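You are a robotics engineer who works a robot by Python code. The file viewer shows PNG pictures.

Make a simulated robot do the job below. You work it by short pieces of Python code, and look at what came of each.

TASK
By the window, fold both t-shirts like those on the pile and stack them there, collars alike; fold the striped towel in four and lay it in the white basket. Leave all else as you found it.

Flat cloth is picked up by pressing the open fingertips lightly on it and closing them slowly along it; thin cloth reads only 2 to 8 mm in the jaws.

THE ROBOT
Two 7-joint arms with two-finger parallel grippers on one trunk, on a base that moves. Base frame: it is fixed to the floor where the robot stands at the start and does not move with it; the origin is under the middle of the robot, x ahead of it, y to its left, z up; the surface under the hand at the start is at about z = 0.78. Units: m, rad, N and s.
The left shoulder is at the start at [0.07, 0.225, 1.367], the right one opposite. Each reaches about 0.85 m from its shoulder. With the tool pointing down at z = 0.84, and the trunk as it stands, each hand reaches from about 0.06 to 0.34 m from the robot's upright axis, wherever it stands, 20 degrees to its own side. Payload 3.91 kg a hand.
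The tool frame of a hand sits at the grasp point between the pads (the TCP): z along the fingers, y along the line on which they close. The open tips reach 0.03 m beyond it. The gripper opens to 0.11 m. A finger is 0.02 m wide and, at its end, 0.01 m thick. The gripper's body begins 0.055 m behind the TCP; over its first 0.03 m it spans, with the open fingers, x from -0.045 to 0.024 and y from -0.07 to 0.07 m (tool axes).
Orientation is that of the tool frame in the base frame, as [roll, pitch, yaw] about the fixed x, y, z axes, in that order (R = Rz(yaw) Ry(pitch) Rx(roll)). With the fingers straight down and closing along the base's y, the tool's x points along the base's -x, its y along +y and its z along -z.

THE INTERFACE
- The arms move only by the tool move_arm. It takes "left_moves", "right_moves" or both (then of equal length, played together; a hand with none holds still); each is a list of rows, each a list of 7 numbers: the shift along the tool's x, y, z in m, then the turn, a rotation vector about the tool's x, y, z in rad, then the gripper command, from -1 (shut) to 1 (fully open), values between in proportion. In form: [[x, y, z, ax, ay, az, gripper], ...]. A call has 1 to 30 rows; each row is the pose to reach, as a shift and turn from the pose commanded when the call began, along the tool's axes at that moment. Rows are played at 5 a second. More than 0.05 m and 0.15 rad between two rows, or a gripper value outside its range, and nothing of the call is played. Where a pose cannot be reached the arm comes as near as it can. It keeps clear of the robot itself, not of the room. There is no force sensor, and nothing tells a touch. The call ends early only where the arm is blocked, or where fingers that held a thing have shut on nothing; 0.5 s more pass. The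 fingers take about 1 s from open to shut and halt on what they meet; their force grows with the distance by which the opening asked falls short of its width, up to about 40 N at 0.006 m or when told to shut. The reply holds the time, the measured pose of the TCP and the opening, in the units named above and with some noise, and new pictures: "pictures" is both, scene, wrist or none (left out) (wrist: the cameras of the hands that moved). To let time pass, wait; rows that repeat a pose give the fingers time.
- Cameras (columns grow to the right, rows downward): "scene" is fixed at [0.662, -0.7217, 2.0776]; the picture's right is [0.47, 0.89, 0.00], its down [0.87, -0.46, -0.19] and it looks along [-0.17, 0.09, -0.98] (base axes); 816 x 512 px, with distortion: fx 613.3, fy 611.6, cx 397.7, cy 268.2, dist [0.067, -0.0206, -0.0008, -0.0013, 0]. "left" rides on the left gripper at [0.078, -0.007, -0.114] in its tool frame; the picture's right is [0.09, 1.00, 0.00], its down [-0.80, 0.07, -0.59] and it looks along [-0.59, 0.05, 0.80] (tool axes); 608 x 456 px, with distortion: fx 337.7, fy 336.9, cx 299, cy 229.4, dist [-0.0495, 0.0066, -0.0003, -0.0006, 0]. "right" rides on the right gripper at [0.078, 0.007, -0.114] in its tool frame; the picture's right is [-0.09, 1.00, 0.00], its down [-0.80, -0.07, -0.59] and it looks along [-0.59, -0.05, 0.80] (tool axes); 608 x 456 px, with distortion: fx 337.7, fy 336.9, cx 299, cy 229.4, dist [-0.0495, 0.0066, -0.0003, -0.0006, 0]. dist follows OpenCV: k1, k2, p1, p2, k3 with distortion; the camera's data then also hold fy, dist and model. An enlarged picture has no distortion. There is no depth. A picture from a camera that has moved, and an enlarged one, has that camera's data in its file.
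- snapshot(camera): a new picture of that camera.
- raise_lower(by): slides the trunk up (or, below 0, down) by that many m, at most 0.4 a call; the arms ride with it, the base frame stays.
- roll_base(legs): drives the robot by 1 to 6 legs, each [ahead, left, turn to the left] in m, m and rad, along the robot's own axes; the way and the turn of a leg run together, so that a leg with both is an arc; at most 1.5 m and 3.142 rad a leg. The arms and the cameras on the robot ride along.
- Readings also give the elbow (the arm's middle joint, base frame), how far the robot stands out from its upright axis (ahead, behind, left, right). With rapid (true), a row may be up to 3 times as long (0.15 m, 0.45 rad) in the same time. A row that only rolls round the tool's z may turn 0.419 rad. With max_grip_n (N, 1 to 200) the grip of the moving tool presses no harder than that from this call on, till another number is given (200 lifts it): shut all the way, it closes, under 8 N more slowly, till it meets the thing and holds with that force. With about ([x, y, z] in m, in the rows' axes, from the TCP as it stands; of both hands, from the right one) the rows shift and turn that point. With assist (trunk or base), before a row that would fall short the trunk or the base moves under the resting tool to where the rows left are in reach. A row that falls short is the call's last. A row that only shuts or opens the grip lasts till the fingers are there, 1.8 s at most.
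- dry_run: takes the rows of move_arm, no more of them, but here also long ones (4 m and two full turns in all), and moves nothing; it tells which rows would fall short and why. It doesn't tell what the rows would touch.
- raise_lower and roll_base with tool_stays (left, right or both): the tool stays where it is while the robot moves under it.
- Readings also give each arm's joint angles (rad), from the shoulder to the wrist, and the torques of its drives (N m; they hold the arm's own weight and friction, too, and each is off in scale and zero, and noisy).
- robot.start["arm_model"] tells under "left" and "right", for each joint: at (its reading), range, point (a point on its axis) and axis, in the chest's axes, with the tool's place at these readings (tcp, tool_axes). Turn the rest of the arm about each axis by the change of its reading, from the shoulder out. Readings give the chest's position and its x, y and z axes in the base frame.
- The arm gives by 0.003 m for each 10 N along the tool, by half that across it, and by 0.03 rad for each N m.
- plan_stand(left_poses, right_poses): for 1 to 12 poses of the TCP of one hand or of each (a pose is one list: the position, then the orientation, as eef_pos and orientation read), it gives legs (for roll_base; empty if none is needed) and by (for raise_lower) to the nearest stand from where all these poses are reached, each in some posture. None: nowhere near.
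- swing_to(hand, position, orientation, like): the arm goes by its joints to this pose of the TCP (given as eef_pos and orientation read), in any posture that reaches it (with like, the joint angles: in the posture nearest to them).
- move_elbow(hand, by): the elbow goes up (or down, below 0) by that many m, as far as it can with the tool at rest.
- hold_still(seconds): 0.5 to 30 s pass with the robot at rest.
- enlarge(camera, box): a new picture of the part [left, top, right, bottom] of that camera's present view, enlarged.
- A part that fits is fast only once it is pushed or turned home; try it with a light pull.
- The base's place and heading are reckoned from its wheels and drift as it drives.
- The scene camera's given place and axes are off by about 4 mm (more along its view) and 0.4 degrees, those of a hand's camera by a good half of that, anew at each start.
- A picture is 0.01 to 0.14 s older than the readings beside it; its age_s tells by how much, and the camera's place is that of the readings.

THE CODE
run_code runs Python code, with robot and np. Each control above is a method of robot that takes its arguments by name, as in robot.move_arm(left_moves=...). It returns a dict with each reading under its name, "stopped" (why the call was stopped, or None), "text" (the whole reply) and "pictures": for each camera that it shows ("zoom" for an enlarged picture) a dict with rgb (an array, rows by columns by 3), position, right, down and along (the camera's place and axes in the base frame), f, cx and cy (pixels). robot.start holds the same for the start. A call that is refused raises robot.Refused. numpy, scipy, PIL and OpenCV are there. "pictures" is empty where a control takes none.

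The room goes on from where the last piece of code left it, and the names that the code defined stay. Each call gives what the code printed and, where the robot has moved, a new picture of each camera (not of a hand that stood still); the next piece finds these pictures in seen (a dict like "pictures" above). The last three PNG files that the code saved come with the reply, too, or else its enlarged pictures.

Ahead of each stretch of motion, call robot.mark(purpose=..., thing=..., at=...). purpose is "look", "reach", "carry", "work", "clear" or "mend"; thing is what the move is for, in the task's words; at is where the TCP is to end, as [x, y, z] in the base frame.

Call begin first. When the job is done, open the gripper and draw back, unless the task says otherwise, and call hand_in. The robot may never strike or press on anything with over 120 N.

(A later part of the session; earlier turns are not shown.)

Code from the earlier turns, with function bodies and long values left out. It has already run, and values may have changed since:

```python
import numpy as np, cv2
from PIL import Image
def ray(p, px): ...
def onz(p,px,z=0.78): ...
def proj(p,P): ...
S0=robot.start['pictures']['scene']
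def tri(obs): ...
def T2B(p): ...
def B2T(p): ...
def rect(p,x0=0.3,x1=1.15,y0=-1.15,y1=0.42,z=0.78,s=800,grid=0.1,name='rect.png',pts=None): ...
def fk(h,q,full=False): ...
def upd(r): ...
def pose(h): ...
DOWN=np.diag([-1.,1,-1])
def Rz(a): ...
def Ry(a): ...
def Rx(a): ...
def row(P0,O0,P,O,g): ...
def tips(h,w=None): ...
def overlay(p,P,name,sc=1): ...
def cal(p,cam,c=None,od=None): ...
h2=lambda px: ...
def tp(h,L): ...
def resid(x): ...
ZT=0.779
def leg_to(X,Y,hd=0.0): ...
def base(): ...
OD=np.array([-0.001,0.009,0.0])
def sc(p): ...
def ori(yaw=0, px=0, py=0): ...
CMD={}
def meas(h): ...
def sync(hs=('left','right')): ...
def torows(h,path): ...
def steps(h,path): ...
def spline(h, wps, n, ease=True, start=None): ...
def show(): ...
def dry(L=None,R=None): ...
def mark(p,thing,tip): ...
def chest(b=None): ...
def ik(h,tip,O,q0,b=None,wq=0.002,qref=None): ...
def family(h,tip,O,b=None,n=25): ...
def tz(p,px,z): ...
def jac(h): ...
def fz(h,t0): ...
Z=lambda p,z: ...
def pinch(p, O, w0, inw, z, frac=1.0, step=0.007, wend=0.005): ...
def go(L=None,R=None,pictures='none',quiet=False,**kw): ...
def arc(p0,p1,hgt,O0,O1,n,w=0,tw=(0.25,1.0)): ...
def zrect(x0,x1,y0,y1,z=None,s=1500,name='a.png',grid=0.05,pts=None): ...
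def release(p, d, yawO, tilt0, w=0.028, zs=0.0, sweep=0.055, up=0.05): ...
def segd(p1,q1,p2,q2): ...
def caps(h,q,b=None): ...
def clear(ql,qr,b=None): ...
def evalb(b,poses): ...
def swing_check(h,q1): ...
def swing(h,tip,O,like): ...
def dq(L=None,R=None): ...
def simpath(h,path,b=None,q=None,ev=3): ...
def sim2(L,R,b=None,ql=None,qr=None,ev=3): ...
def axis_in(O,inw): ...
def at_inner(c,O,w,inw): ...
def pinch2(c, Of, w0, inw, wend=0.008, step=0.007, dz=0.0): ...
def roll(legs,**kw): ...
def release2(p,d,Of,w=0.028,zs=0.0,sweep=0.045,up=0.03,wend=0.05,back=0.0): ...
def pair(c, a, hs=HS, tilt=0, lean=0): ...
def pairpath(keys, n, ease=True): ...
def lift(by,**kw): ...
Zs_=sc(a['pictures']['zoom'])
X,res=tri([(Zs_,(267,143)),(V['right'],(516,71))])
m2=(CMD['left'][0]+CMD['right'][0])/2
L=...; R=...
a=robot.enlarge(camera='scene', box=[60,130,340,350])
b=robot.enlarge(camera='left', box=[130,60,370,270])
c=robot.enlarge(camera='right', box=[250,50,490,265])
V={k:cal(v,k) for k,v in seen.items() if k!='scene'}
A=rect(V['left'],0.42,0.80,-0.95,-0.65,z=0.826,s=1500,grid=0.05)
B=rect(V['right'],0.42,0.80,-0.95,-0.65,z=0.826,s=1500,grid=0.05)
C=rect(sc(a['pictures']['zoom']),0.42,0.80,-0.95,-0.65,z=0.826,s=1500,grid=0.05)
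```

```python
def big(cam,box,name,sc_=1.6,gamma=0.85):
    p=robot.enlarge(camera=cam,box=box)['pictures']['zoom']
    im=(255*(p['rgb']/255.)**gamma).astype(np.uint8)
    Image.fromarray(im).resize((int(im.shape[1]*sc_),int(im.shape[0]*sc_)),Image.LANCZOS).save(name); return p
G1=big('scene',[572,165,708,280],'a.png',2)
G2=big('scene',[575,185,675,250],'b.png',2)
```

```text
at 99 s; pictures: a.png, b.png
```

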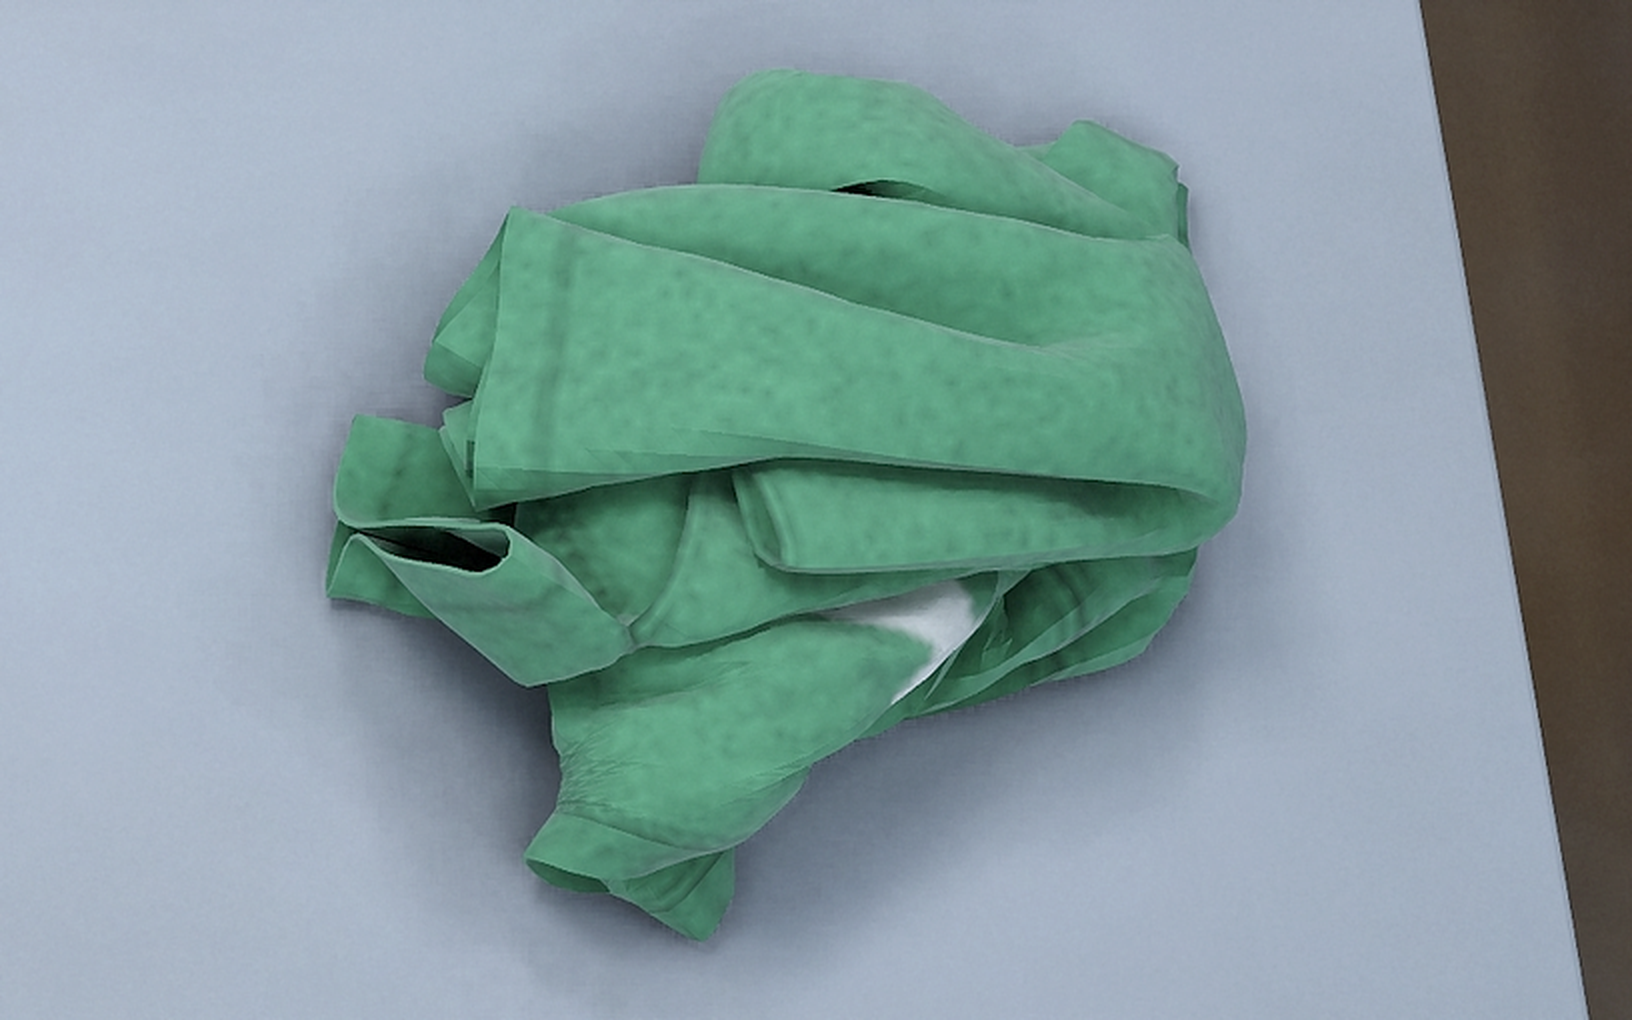

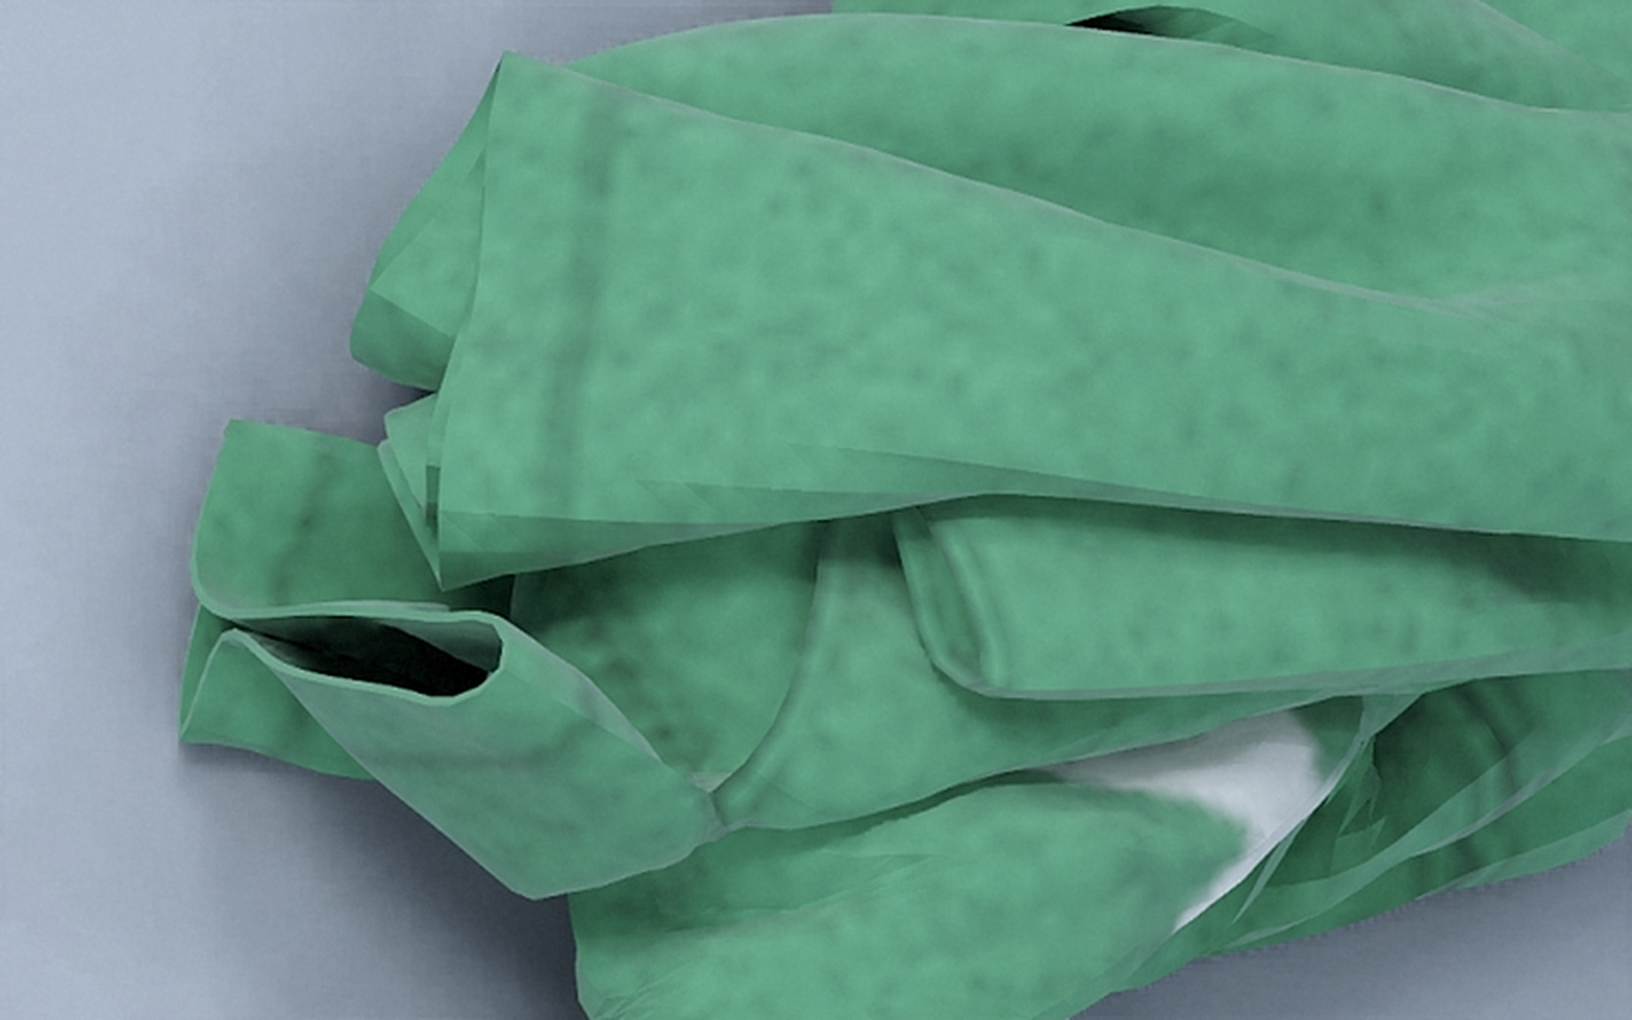

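```python
b=base()
L=spline('left',[(0.4,[0.68,-0.68,0.95],ori(-90),0.045),(1,[b[0]+0.34,b[1]+0.20,0.985],ori(-90),0.05)],9)
R=spline('right',[(0.4,[0.68,-0.86,0.945],ori(90),0.045),(1,[b[0]+0.34,b[1]-0.02,0.97],ori(90,py=15),0.05)],9)
if dry(L,R):
    mark('reach','green t-shirt',[0.54,0.12,0.985]); go(L,R,quiet=True)
    roll([leg_to(0.20,-0.07,0)])
```

```text
left 9 max step [0.038 0.01 ]
right 9 max step [0.032 0.059]
every row is in reach
stopped None base [ 0.1949 -0.0638  0.4794  1.3766]
left tip [0.5353 0.1376 0.9832] err mm [0. 0. 0.] rot [0. 0. 0.] w 0.0498 q [1.703, 0.909, -2.114, 2.208, -1.162, -0.183, 1.23] tq [12.46, -0.81, 6.35, 0.7, 0.04, -0.1, -0.17] elb [0.46 0.39 1.39]
right tip [ 0.5347 -0.0829  0.9678] err mm [0. 0. 0.] rot [0. 0. 0.] w 0.0493 q [1.504, 0.55, -1.958, 2.075, -0.96, -0.227, 1.428] tq [16.51, 0.01, 5.01, 1.58, 0.37, 0.01, 0.02] elb [ 0.53 -0.43  1.35]
at 105 s; pictures: scene, right, left
```

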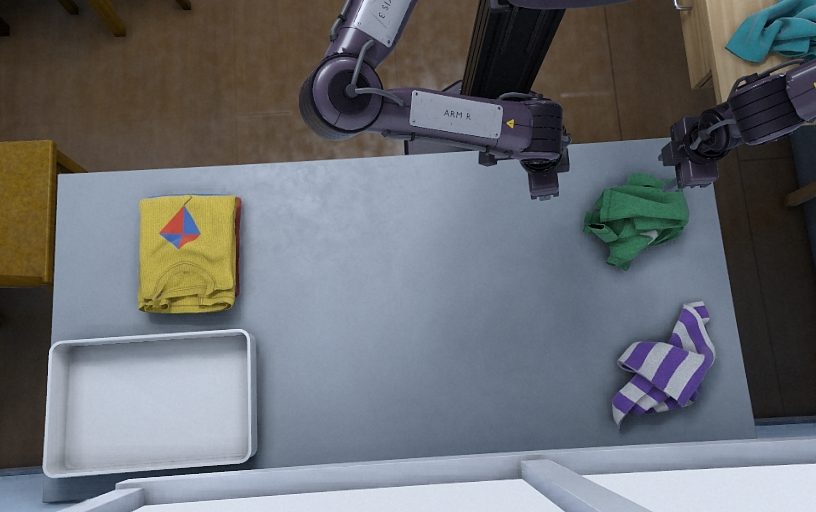

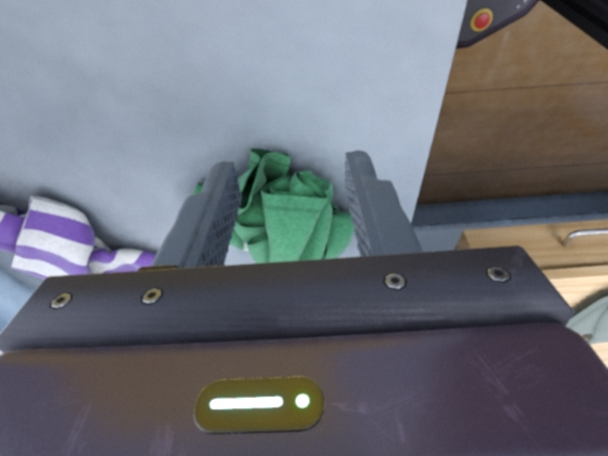

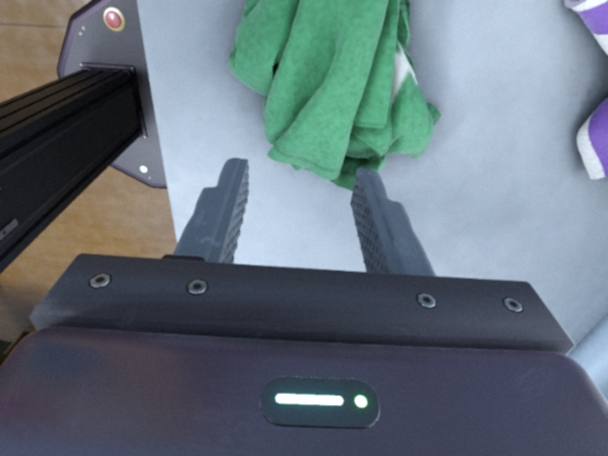

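```python
G3=big('right',[225,135,365,245],'a.png',2.2,0.7)
G4=big('left',[220,0,450,200],'b.png',2.2,0.9)
G5=big('scene',[120,180,260,325],'c.png',1.3,1.0)
```

```text
at 105 s; pictures: a.png, b.png, c.png
```

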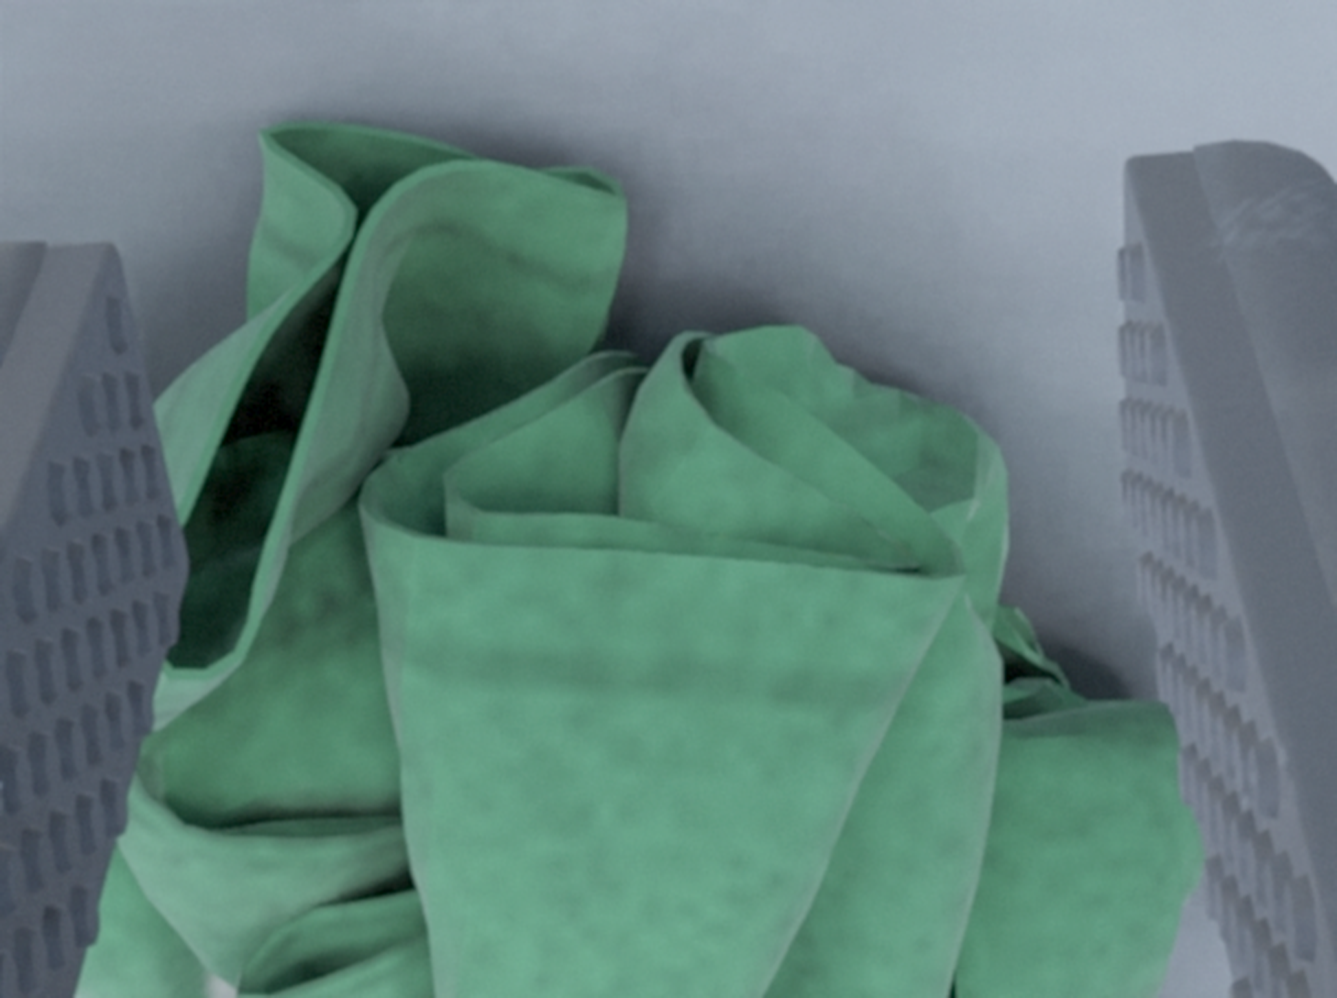

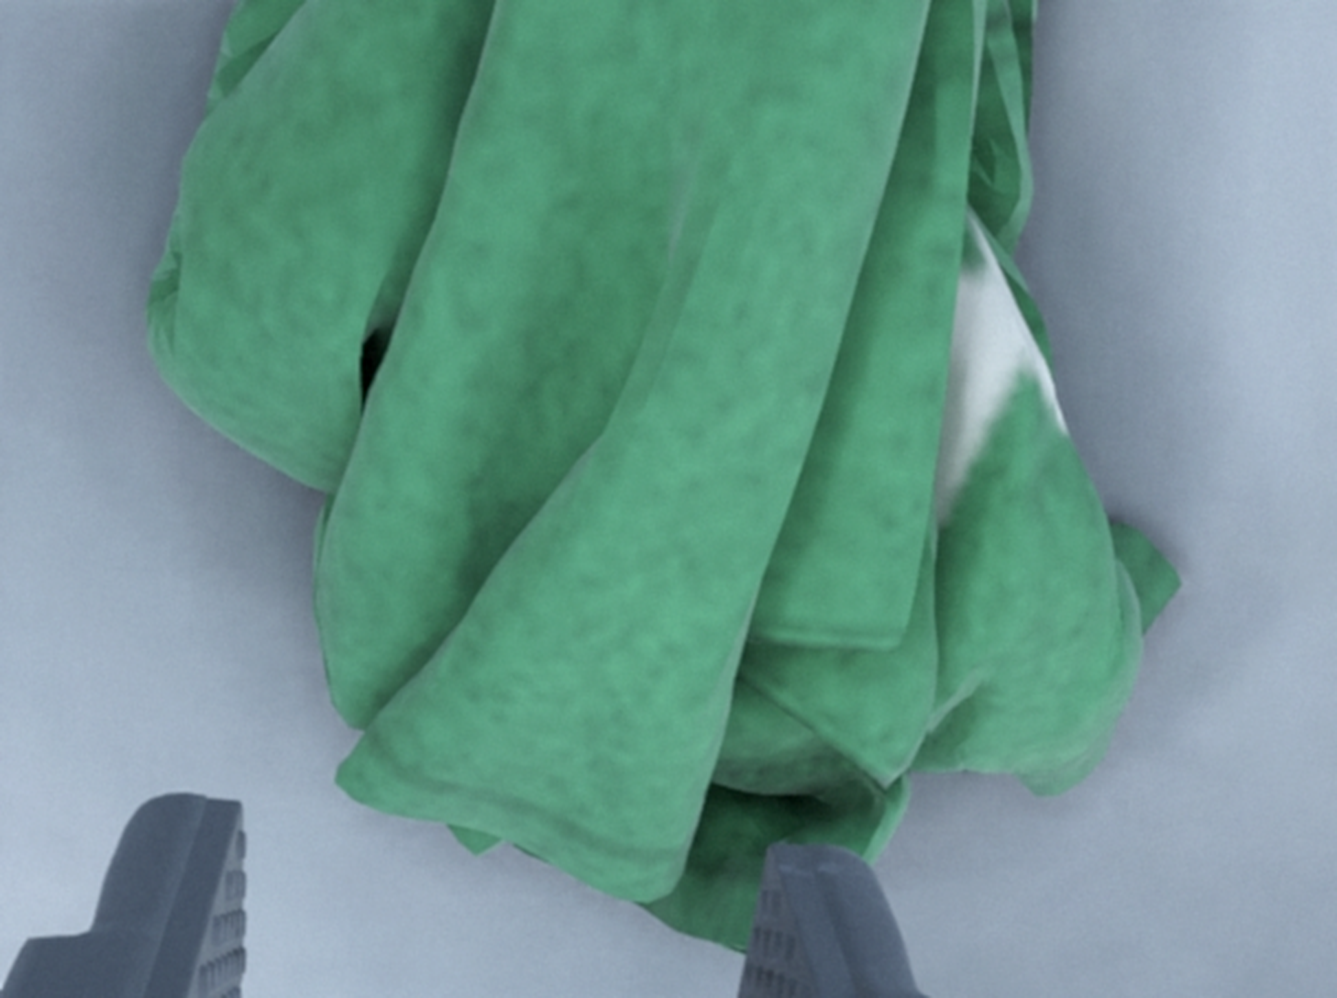

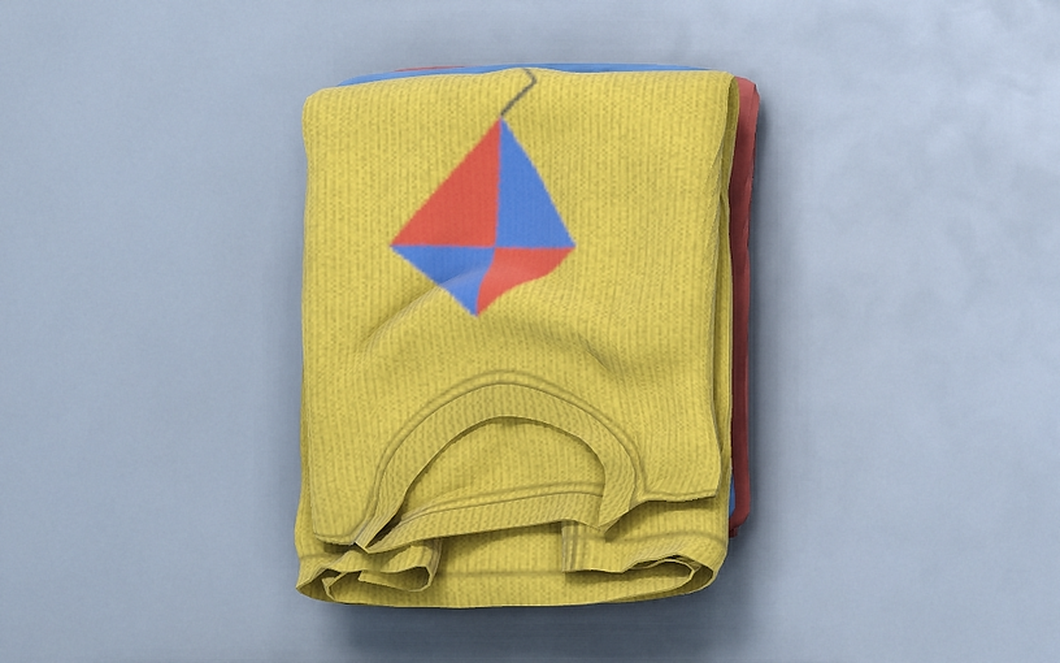

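```python
Gr=cal(G3,'right');Gl=cal(G4,'left')
un=lambda px,s:(np.array(px,float)+0.5)/s-0.5
pts={}
for nm,r_,l,s_ in (('pleat',(962,577),(337,775),(515,208)),('strip far',(365,492),(660,902),(478,505)),):
    X,res=tri([(Gr,un(r_,2.2)),(Gl,un(l,2.2))]); pts[nm]=B2T(X); print(nm,B2T(X),res,'scene',tz(sc(G1),un(s_,2),X[2])[0])
print('collar tip L',tz(Gl,un((1181,582),2.2),0.783)[0],'scene',tz(sc(G1),un((706,940),2),0.783)[0])
print('cuff R',tz(Gr,un((262,132),2.2),0.783)[0],'scene',tz(sc(G1),un((328,598),2),0.783)[0])
V={k:cal(v,k) for k,v in seen.items() if k!='scene'}
print('edge L',tz(V['left'],[(137,0),(175,240)],ZT),'R',tz(V['right'],[(467,0),(412,222)],ZT),'S',tz(sc(S0),[(705,136),(58,174)],ZT))
```

```text
pleat [0.5083 0.0801 0.8288] [array([-4.3,  0.1]), array([-2.7, -0.2])] scene [0.5132 0.0901 0.8288]
strip far [0.5767 0.0588 0.8287] [array([ 0.7, -0.1]), array([0.4, 0.1])] scene [0.5855 0.0722 0.8287]
collar tip L [0.6802 0.1197 0.783 ] scene [0.6856 0.1298 0.783 ]
cuff R [0.5887 0.0412 0.783 ] scene [0.5953 0.0488 0.783 ]
edge L [[ 0.3872  0.1908  0.779 ]
 [ 0.3896 -0.0769  0.779 ]] R [[ 0.3878 -0.0892  0.779 ]
 [ 0.3816  0.1941  0.779 ]] S [[ 0.3931  0.3397  0.779 ]
 [ 0.3915 -1.0866  0.779 ]]
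at 105 s; pictures: none, as the robot has not moved
```

```python
OD[:2]+=[-0.0065,-0.010]
g=np.array([0.514,0.097,0.810]); O=ori(-103)
L=spline('left',[(0.6,g+[0,0.003,0.06],O,0.042),(1,g,O,0.042)],8)
L+=[(g,O,w) for w in (0.032,0.022,0.012,0,0)]
if dry(L):
    mark('reach','green t-shirt',g); go(L)
```

```text
left 13 max step [0.029 0.058]
every row is in reach
left tip [0.5138 0.0976 0.8101] err mm [-0.2  0.6  0.1] rot [-0.001  0.004 -0.003] w 0.0047 q [1.244, 0.62, -2.189, 1.805, -0.817, -0.429, 0.862] tq [12.33, -0.36, 5.61, 2.02, -0.05, -0.08, -0.12] elb [0.5  0.33 1.28]
right tip [ 0.5348 -0.0817  0.9678] err mm [0.  1.1 0. ] rot [0. 0. 0.] w 0.0493 q [1.503, 0.55, -1.96, 2.073, -0.958, -0.227, 1.428] tq [16.97, 0.18, 4.62, 1.85, 0.44, 0.04, -0.04] elb [ 0.53 -0.43  1.35]
at 114 s; pictures: scene, left
```

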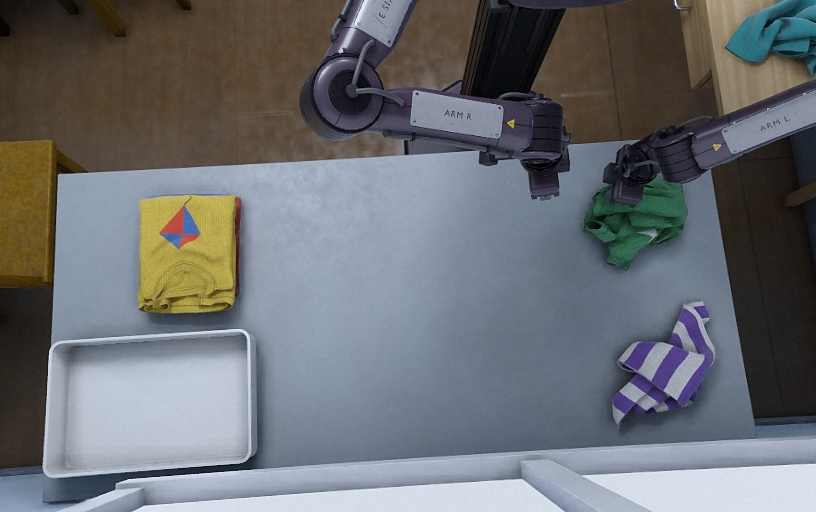

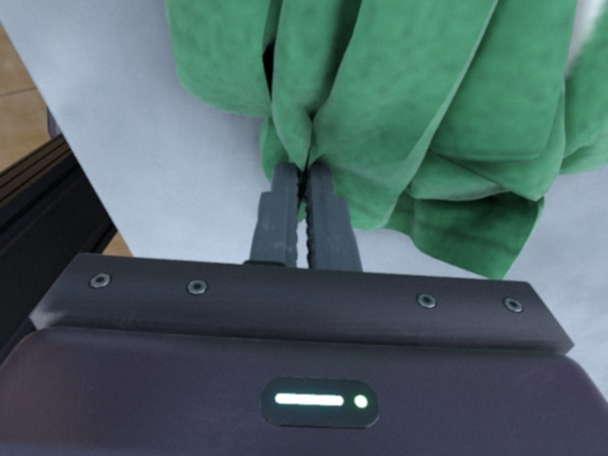

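```python
def look(az,dip,roll_=0): return Rz(az)@Ry(-(90-dip))@DOWN@Rz(roll_)
b=base()
L=spline('left',[(0.2,[0.525,0.11,0.90],look(-100,84),0),(0.6,[0.58,0.10,1.13],look(-85,58),0),(1,[0.665,0.03,1.305],look(-70,35),0)],20)
R=spline('right',[(0.5,[0.54,-0.19,1.03],look(72,48),0.06),(1,[0.545,-0.235,1.09],look(55,20),0.08)],20)
sim2(L,R,ev=5)
if dry(L,R):
    mark('work','green t-shirt',L[-1][0]); go(L,R); 
```

```text
[ 1.27  0.66 -2.18  1.84 -0.83 -0.41  0.86] e0.000 [ 1.5   0.62 -1.96  2.09 -0.92 -0.22  1.39] e0.000 clr 0.128
[ 1.49  0.96 -2.08  2.1  -0.94 -0.21  0.89] e0.000 [ 1.49  1.08 -2.    2.27 -0.7  -0.18  1.16] e0.000 clr 0.252
[ 1.77  1.31 -1.83  2.24 -1.05  0.28  1.04] e0.000 [ 1.44  1.54 -2.04  2.36 -0.44  0.03  0.94] e0.000 clr 0.340
[ 1.89  1.35 -1.65  2.19 -0.92  0.48  1.34] e0.000 [ 1.39  1.8  -2.16  2.37 -0.15  0.24  0.81] e0.000 clr 0.340
[ 1.89  1.27 -1.58  2.14 -0.77  0.45  1.55] e0.000 [ 1.38  1.86 -2.26  2.37  0.05  0.34  0.79] e0.000 clr 0.340
left 20 max step [0.037 0.08 ]
right 20 max step [0.015 0.07 ]
every row is in reach
left tip [0.6651 0.0299 1.3035] err mm [ 0.1 -0.1 -1.5] rot [ 0.    -0.001 -0.   ] w 0.0045 q [1.909, 1.281, -1.6, 2.159, -0.761, 0.443, 1.559] tq [11.11, -2.6, 8.96, -2.23, 2.0, -0.12, -0.18] elb [0.36 0.44 1.41]
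right tip [ 0.5454 -0.2345  1.0901] err mm [0.4 0.5 0.1] rot [-0.005  0.001  0.006] w 0.0803 q [1.3, 1.868, -2.194, 2.384, 0.065, 0.339, 0.791] tq [3.1, 2.23, 3.25, 5.05, 1.16, 0.66, -0.07] elb [ 0.2  -0.58  1.38]
at 120 s; pictures: scene, right, left
```

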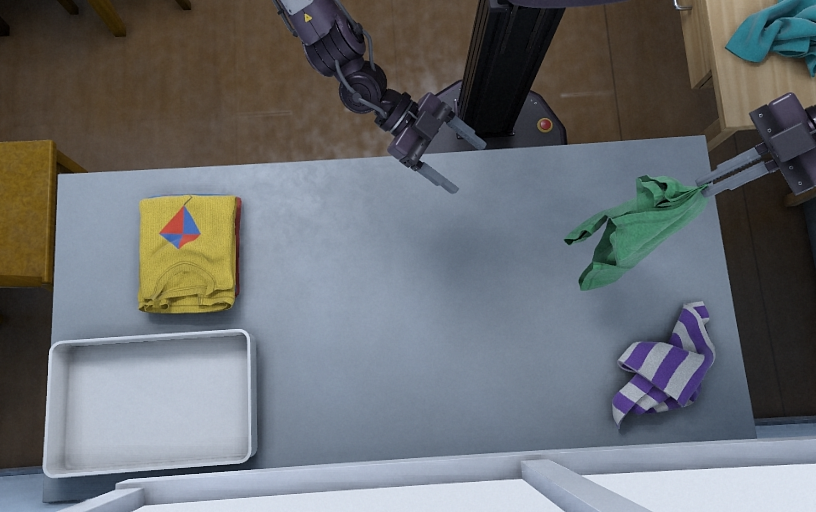

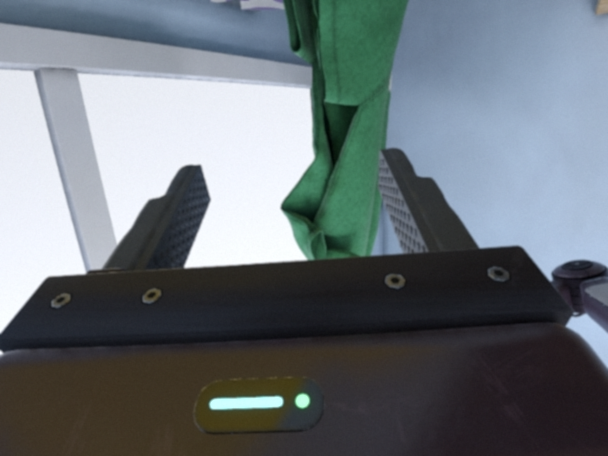

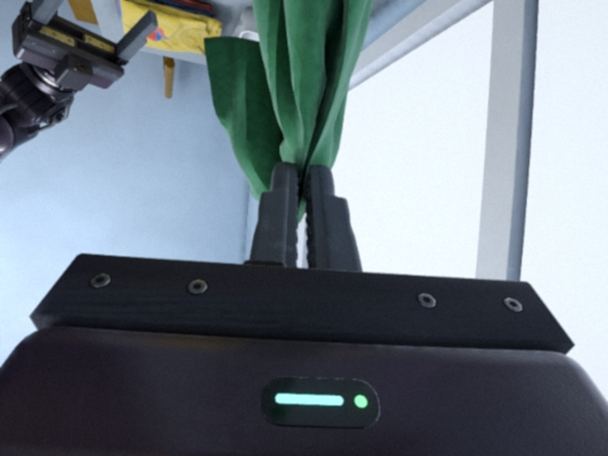

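```python
def bigr(cam,box,name,sc_=2,gamma=0.7):
    p=robot.enlarge(camera=cam,box=box)['pictures']['zoom']
    im=(255*(p['rgb']/255.)**gamma).astype(np.uint8)[::-1,::-1]
    Image.fromarray(im).resize((int(im.shape[1]*sc_),int(im.shape[0]*sc_)),Image.LANCZOS).save(name); return p
def unr(p,px,s): H,W_=p['rgb'].shape[:2]; return np.array([W_-1,H-1])-un(px,s)
H1=bigr('right',[250,0,440,265],'a.png',2.4,0.65)
H2=big('scene',[550,160,730,300],'b.png',2,0.85)
H3=bigr('left',[180,0,400,230],'c.png',2,0.6)
```

```text
at 123 s; pictures: a.png, b.png, c.png
```

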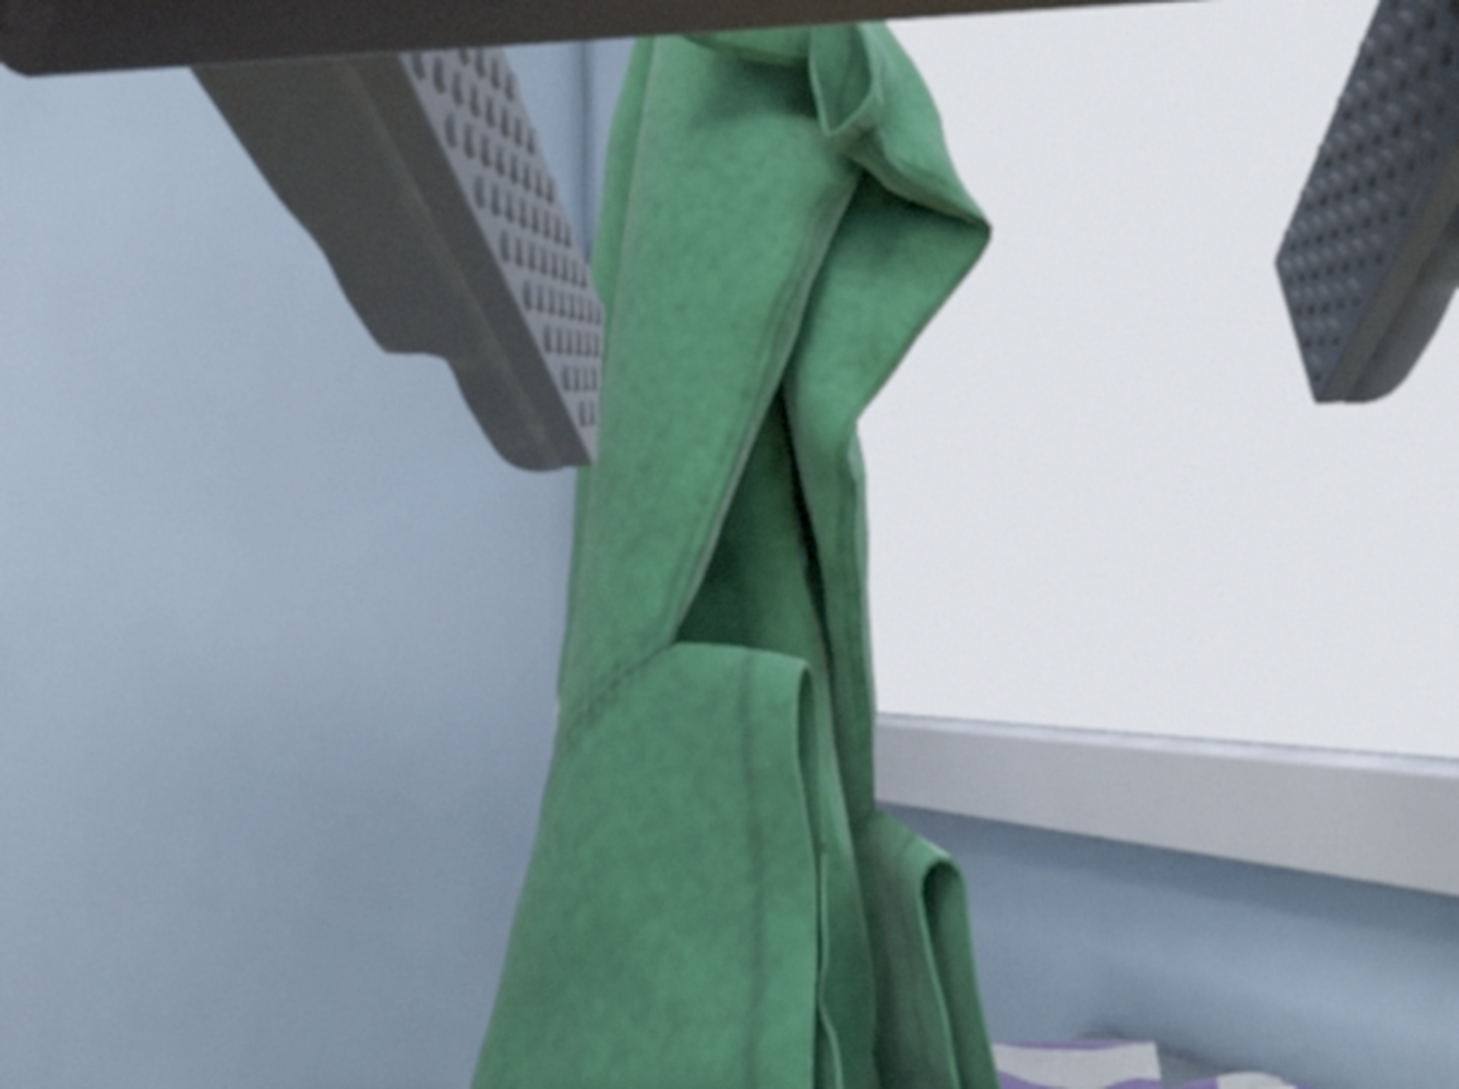

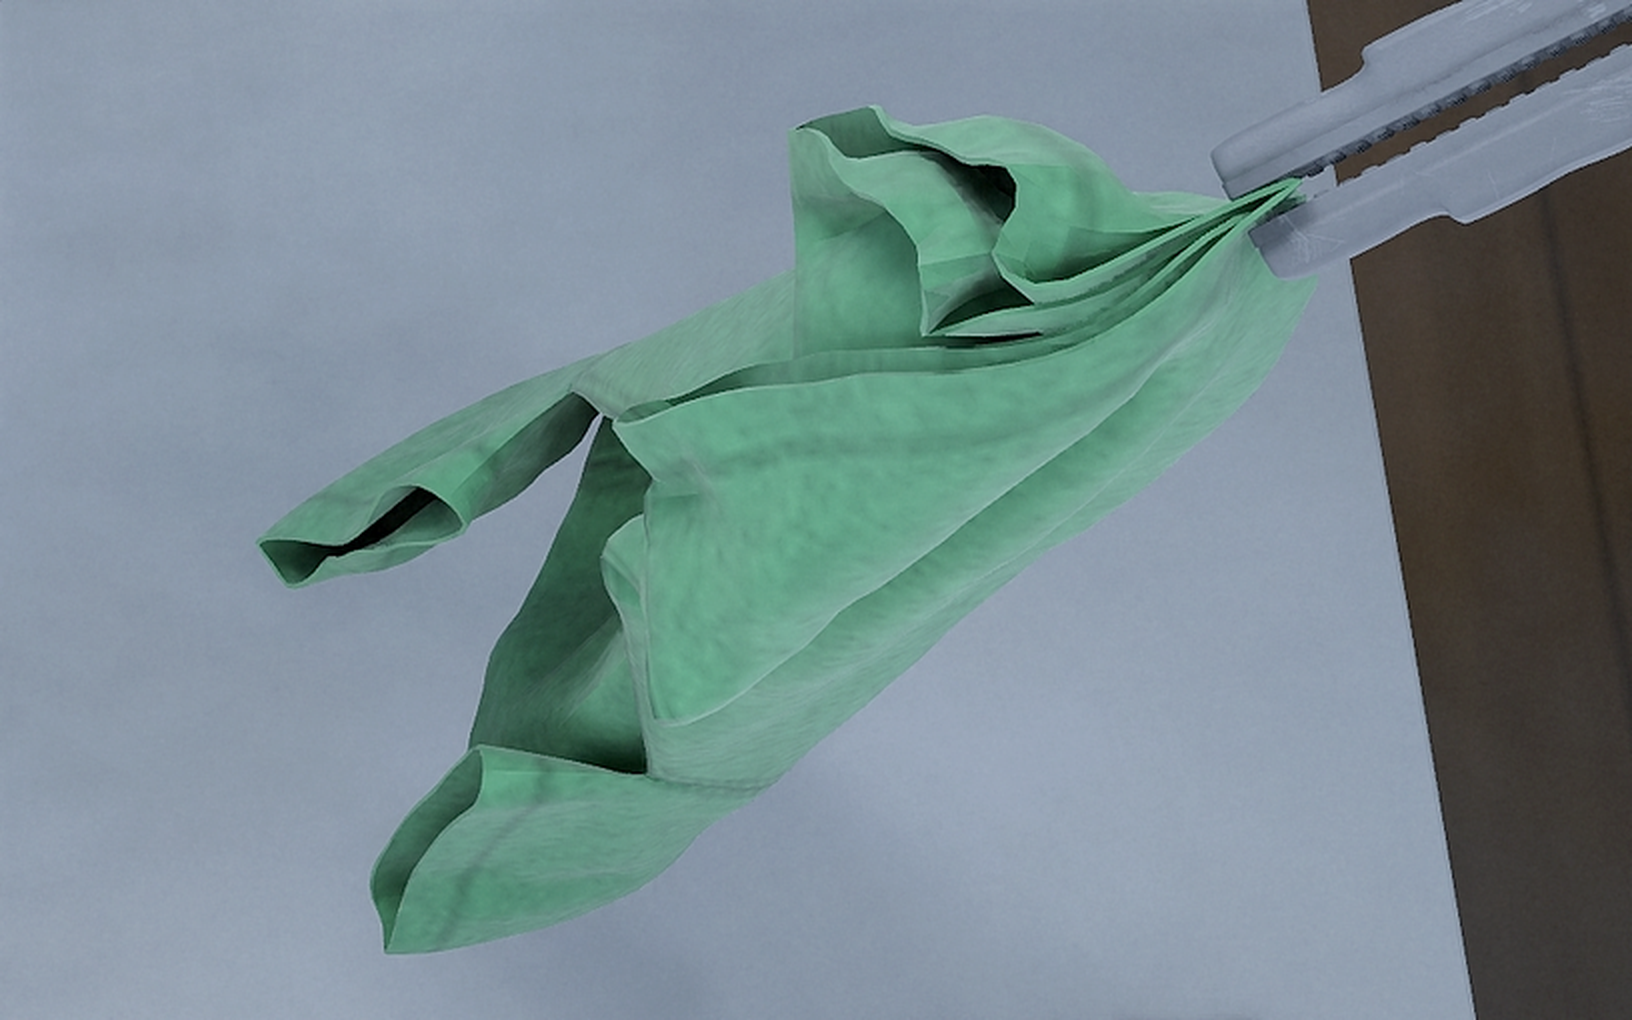

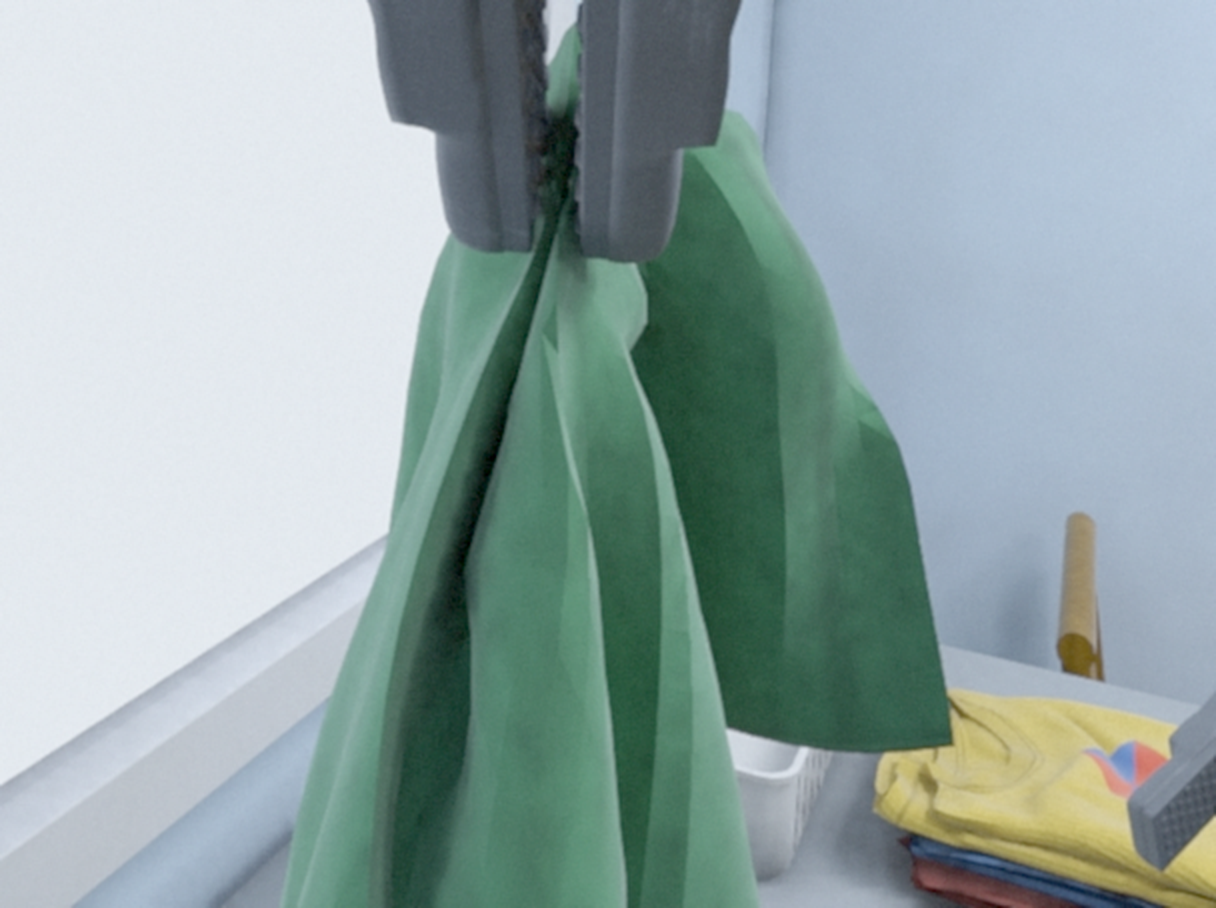

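```python
Hr=cal(H1,'right');Hs=sc(H2);Hl=cal(H3,'left')
def T3(obs,nm=''):
    X,res=tri(obs); print(nm,B2T(X),res); return B2T(X)
T3([(Hs,un((795,128),2)),(Hl,unr(H3,(950,745),2))],'A')
T3([(Hs,un((878,106),2)),(Hl,unr(H3,(950,745),2))],'A2')
T3([(Hs,un((615,420),2)),(Hr,unr(H1,(830,135),2.4))],'B')
T3([(Hs,un((653,720),2)),(Hr,unr(H1,(990,230),2.4))],'B kink')
T3([(Hs,un((580,392),2)),(Hr,unr(H1,(680,640),2.4))],'armpit A')
T3([(Hs,un((647,773),2)),(Hr,unr(H1,(875,810),2.4))],'armpit B')
T3([(Hs,un((440,495),2)),(Hr,unr(H1,(805,660),2.4))],'cuff A')
T3([(Hs,un((478,746),2)),(Hr,unr(H1,(945,862),2.4))],'cuff B')
```

```text
A [ 0.6169 -0.018   1.2262] [array([1.6, 6.3]), array([-9.5,  0.4])]
A2 [ 0.6157 -0.0038  1.2331] [array([1.6, 6.4]), array([-10.2,   0.5])]
B [ 0.659  -0.045   1.1848] [array([ 2.8, -6. ]), array([-3.6, -1.2])]
B kink [ 0.7202 -0.038   1.1624] [array([ 1.1, -1.7]), array([-1. , -0.3])]
armpit A [ 0.6212 -0.0051  1.0501] [array([-1.3,  2.7]), array([2.1, 0.7])]
armpit B [0.7017 0.0223 0.9908] [array([ 1.4, -2. ]), array([-1.5, -0.5])]
cuff A [ 0.6414 -0.0383  1.0429] [array([-0.2,  0.4]), array([0.3, 0.1])]
cuff B [ 0.6935 -0.0185  0.9836] [array([-2.4,  3.2]), array([2.8, 0.8])]
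at 123 s; pictures: none, as the robot has not moved
```

```python
mark('carry','green t-shirt',[0.72,-0.28,1.365])
lift(0.06); roll([leg_to(0.20,-0.31,0)])
b=base()
hold=np.array([b[0]+0.52,b[1]+0.02,CMD['left'][0][2]])
Apos=hold+np.array([-0.012,-0.067,-0.076]); OR=look(55,20)
L=spline('left',[(1,hold,look(-35,35),0)],9)
R=spline('right',[(1,Apos-0.11*OR[:,2],OR,0.055)],9)
sim2(L,R,ev=4)
if dry(L,R):
    mark('reach','green t-shirt',Apos); go(L,R)
```

```text
stopped None base [ 0.1949 -0.0635  0.4794  1.4364]
stopped None base [ 0.1994 -0.3084  0.021   1.4365]
left tip [ 0.6715 -0.2207  1.3637] err mm [0. 0. 0.] rot [0. 0. 0.] w 0.0045 q [1.948, 1.279, -1.644, 2.159, -0.747, 0.447, 1.564] tq [11.65, -2.75, 8.79, -2.5, 1.81, -0.1, -0.11] elb [0.37 0.2  1.47]
right tip [ 0.5493 -0.4841  1.1496] err mm [0. 0. 0.] rot [0. 0. 0.] w 0.0803 q [1.29, 1.866, -2.194, 2.384, 0.08, 0.337, 0.794] tq [2.45, 2.36, 3.16, 5.13, 1.18, 0.71, -0.06] elb [ 0.2  -0.82  1.44]
[ 1.94  1.25 -1.64  2.16 -0.74  0.39  1.61] e0.000 [ 1.32  1.86 -2.15  2.39  0.05  0.32  0.85] e0.000 clr 0.340
[ 1.96  1.1  -1.63  2.24 -0.77  0.    1.96] e0.000 [ 1.49  1.84 -1.9   2.47 -0.17  0.23  1.16] e0.000 clr 0.278
[ 2.    0.86 -1.63  2.22 -0.93 -0.3   2.33] e0.000 [ 1.66  1.69 -1.7   2.43 -0.34  0.2   1.46] e0.000 clr 0.179
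left 9 max step [0.012 0.084]
right 9 max step [0.028 0.002]
every row is in reach
left tip [ 0.7192 -0.2864  1.3642] err mm [-0.2  2.   0.5] rot [ 0.    -0.003 -0.001] w 0.0043 q [2.005, 0.876, -1.621, 2.243, -0.935, -0.297, 2.342] tq [13.54, -1.43, 8.43, -3.52, 1.32, -0.59, -0.14] elb [0.46 0.13 1.52]
right tip [ 0.6487 -0.438   1.3251] err mm [ 0.6  2.1 -0.3] rot [-0.002  0.001 -0.   ] w 0.0553 q [1.585, 1.703, -1.62, 2.447, -0.34, 0.19, 1.466] tq [7.17, -0.02, 4.55, -0.14, 1.79, 0.1, -0.09] elb [ 0.25 -0.83  1.44]
at 130 s; pictures: scene, right, left
```

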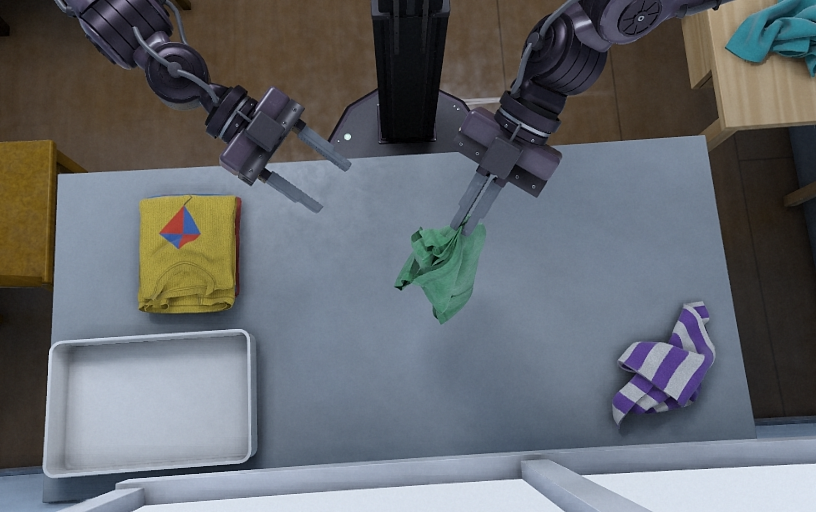

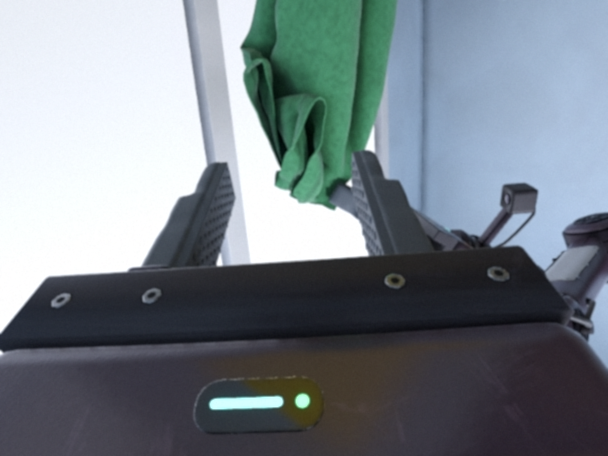

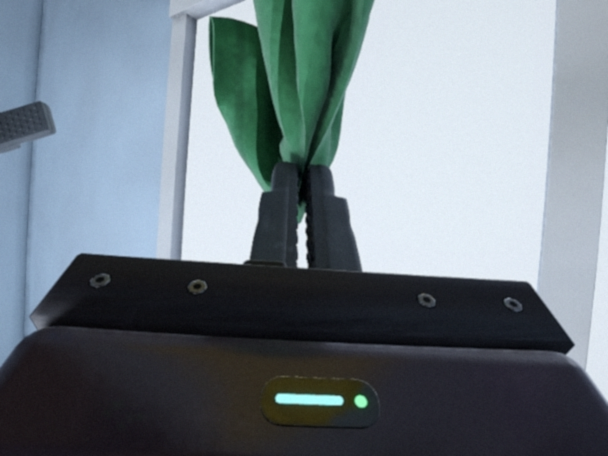

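```python
H1=bigr('right',[210,20,410,220],'a.png',2.2,0.65)
H2=big('scene',[375,205,505,330],'b.png',2,0.85)
H3=bigr('left',[180,0,400,230],'c.png',1.6,0.6)
```

```text
at 131 s; pictures: a.png, b.png, c.png
```

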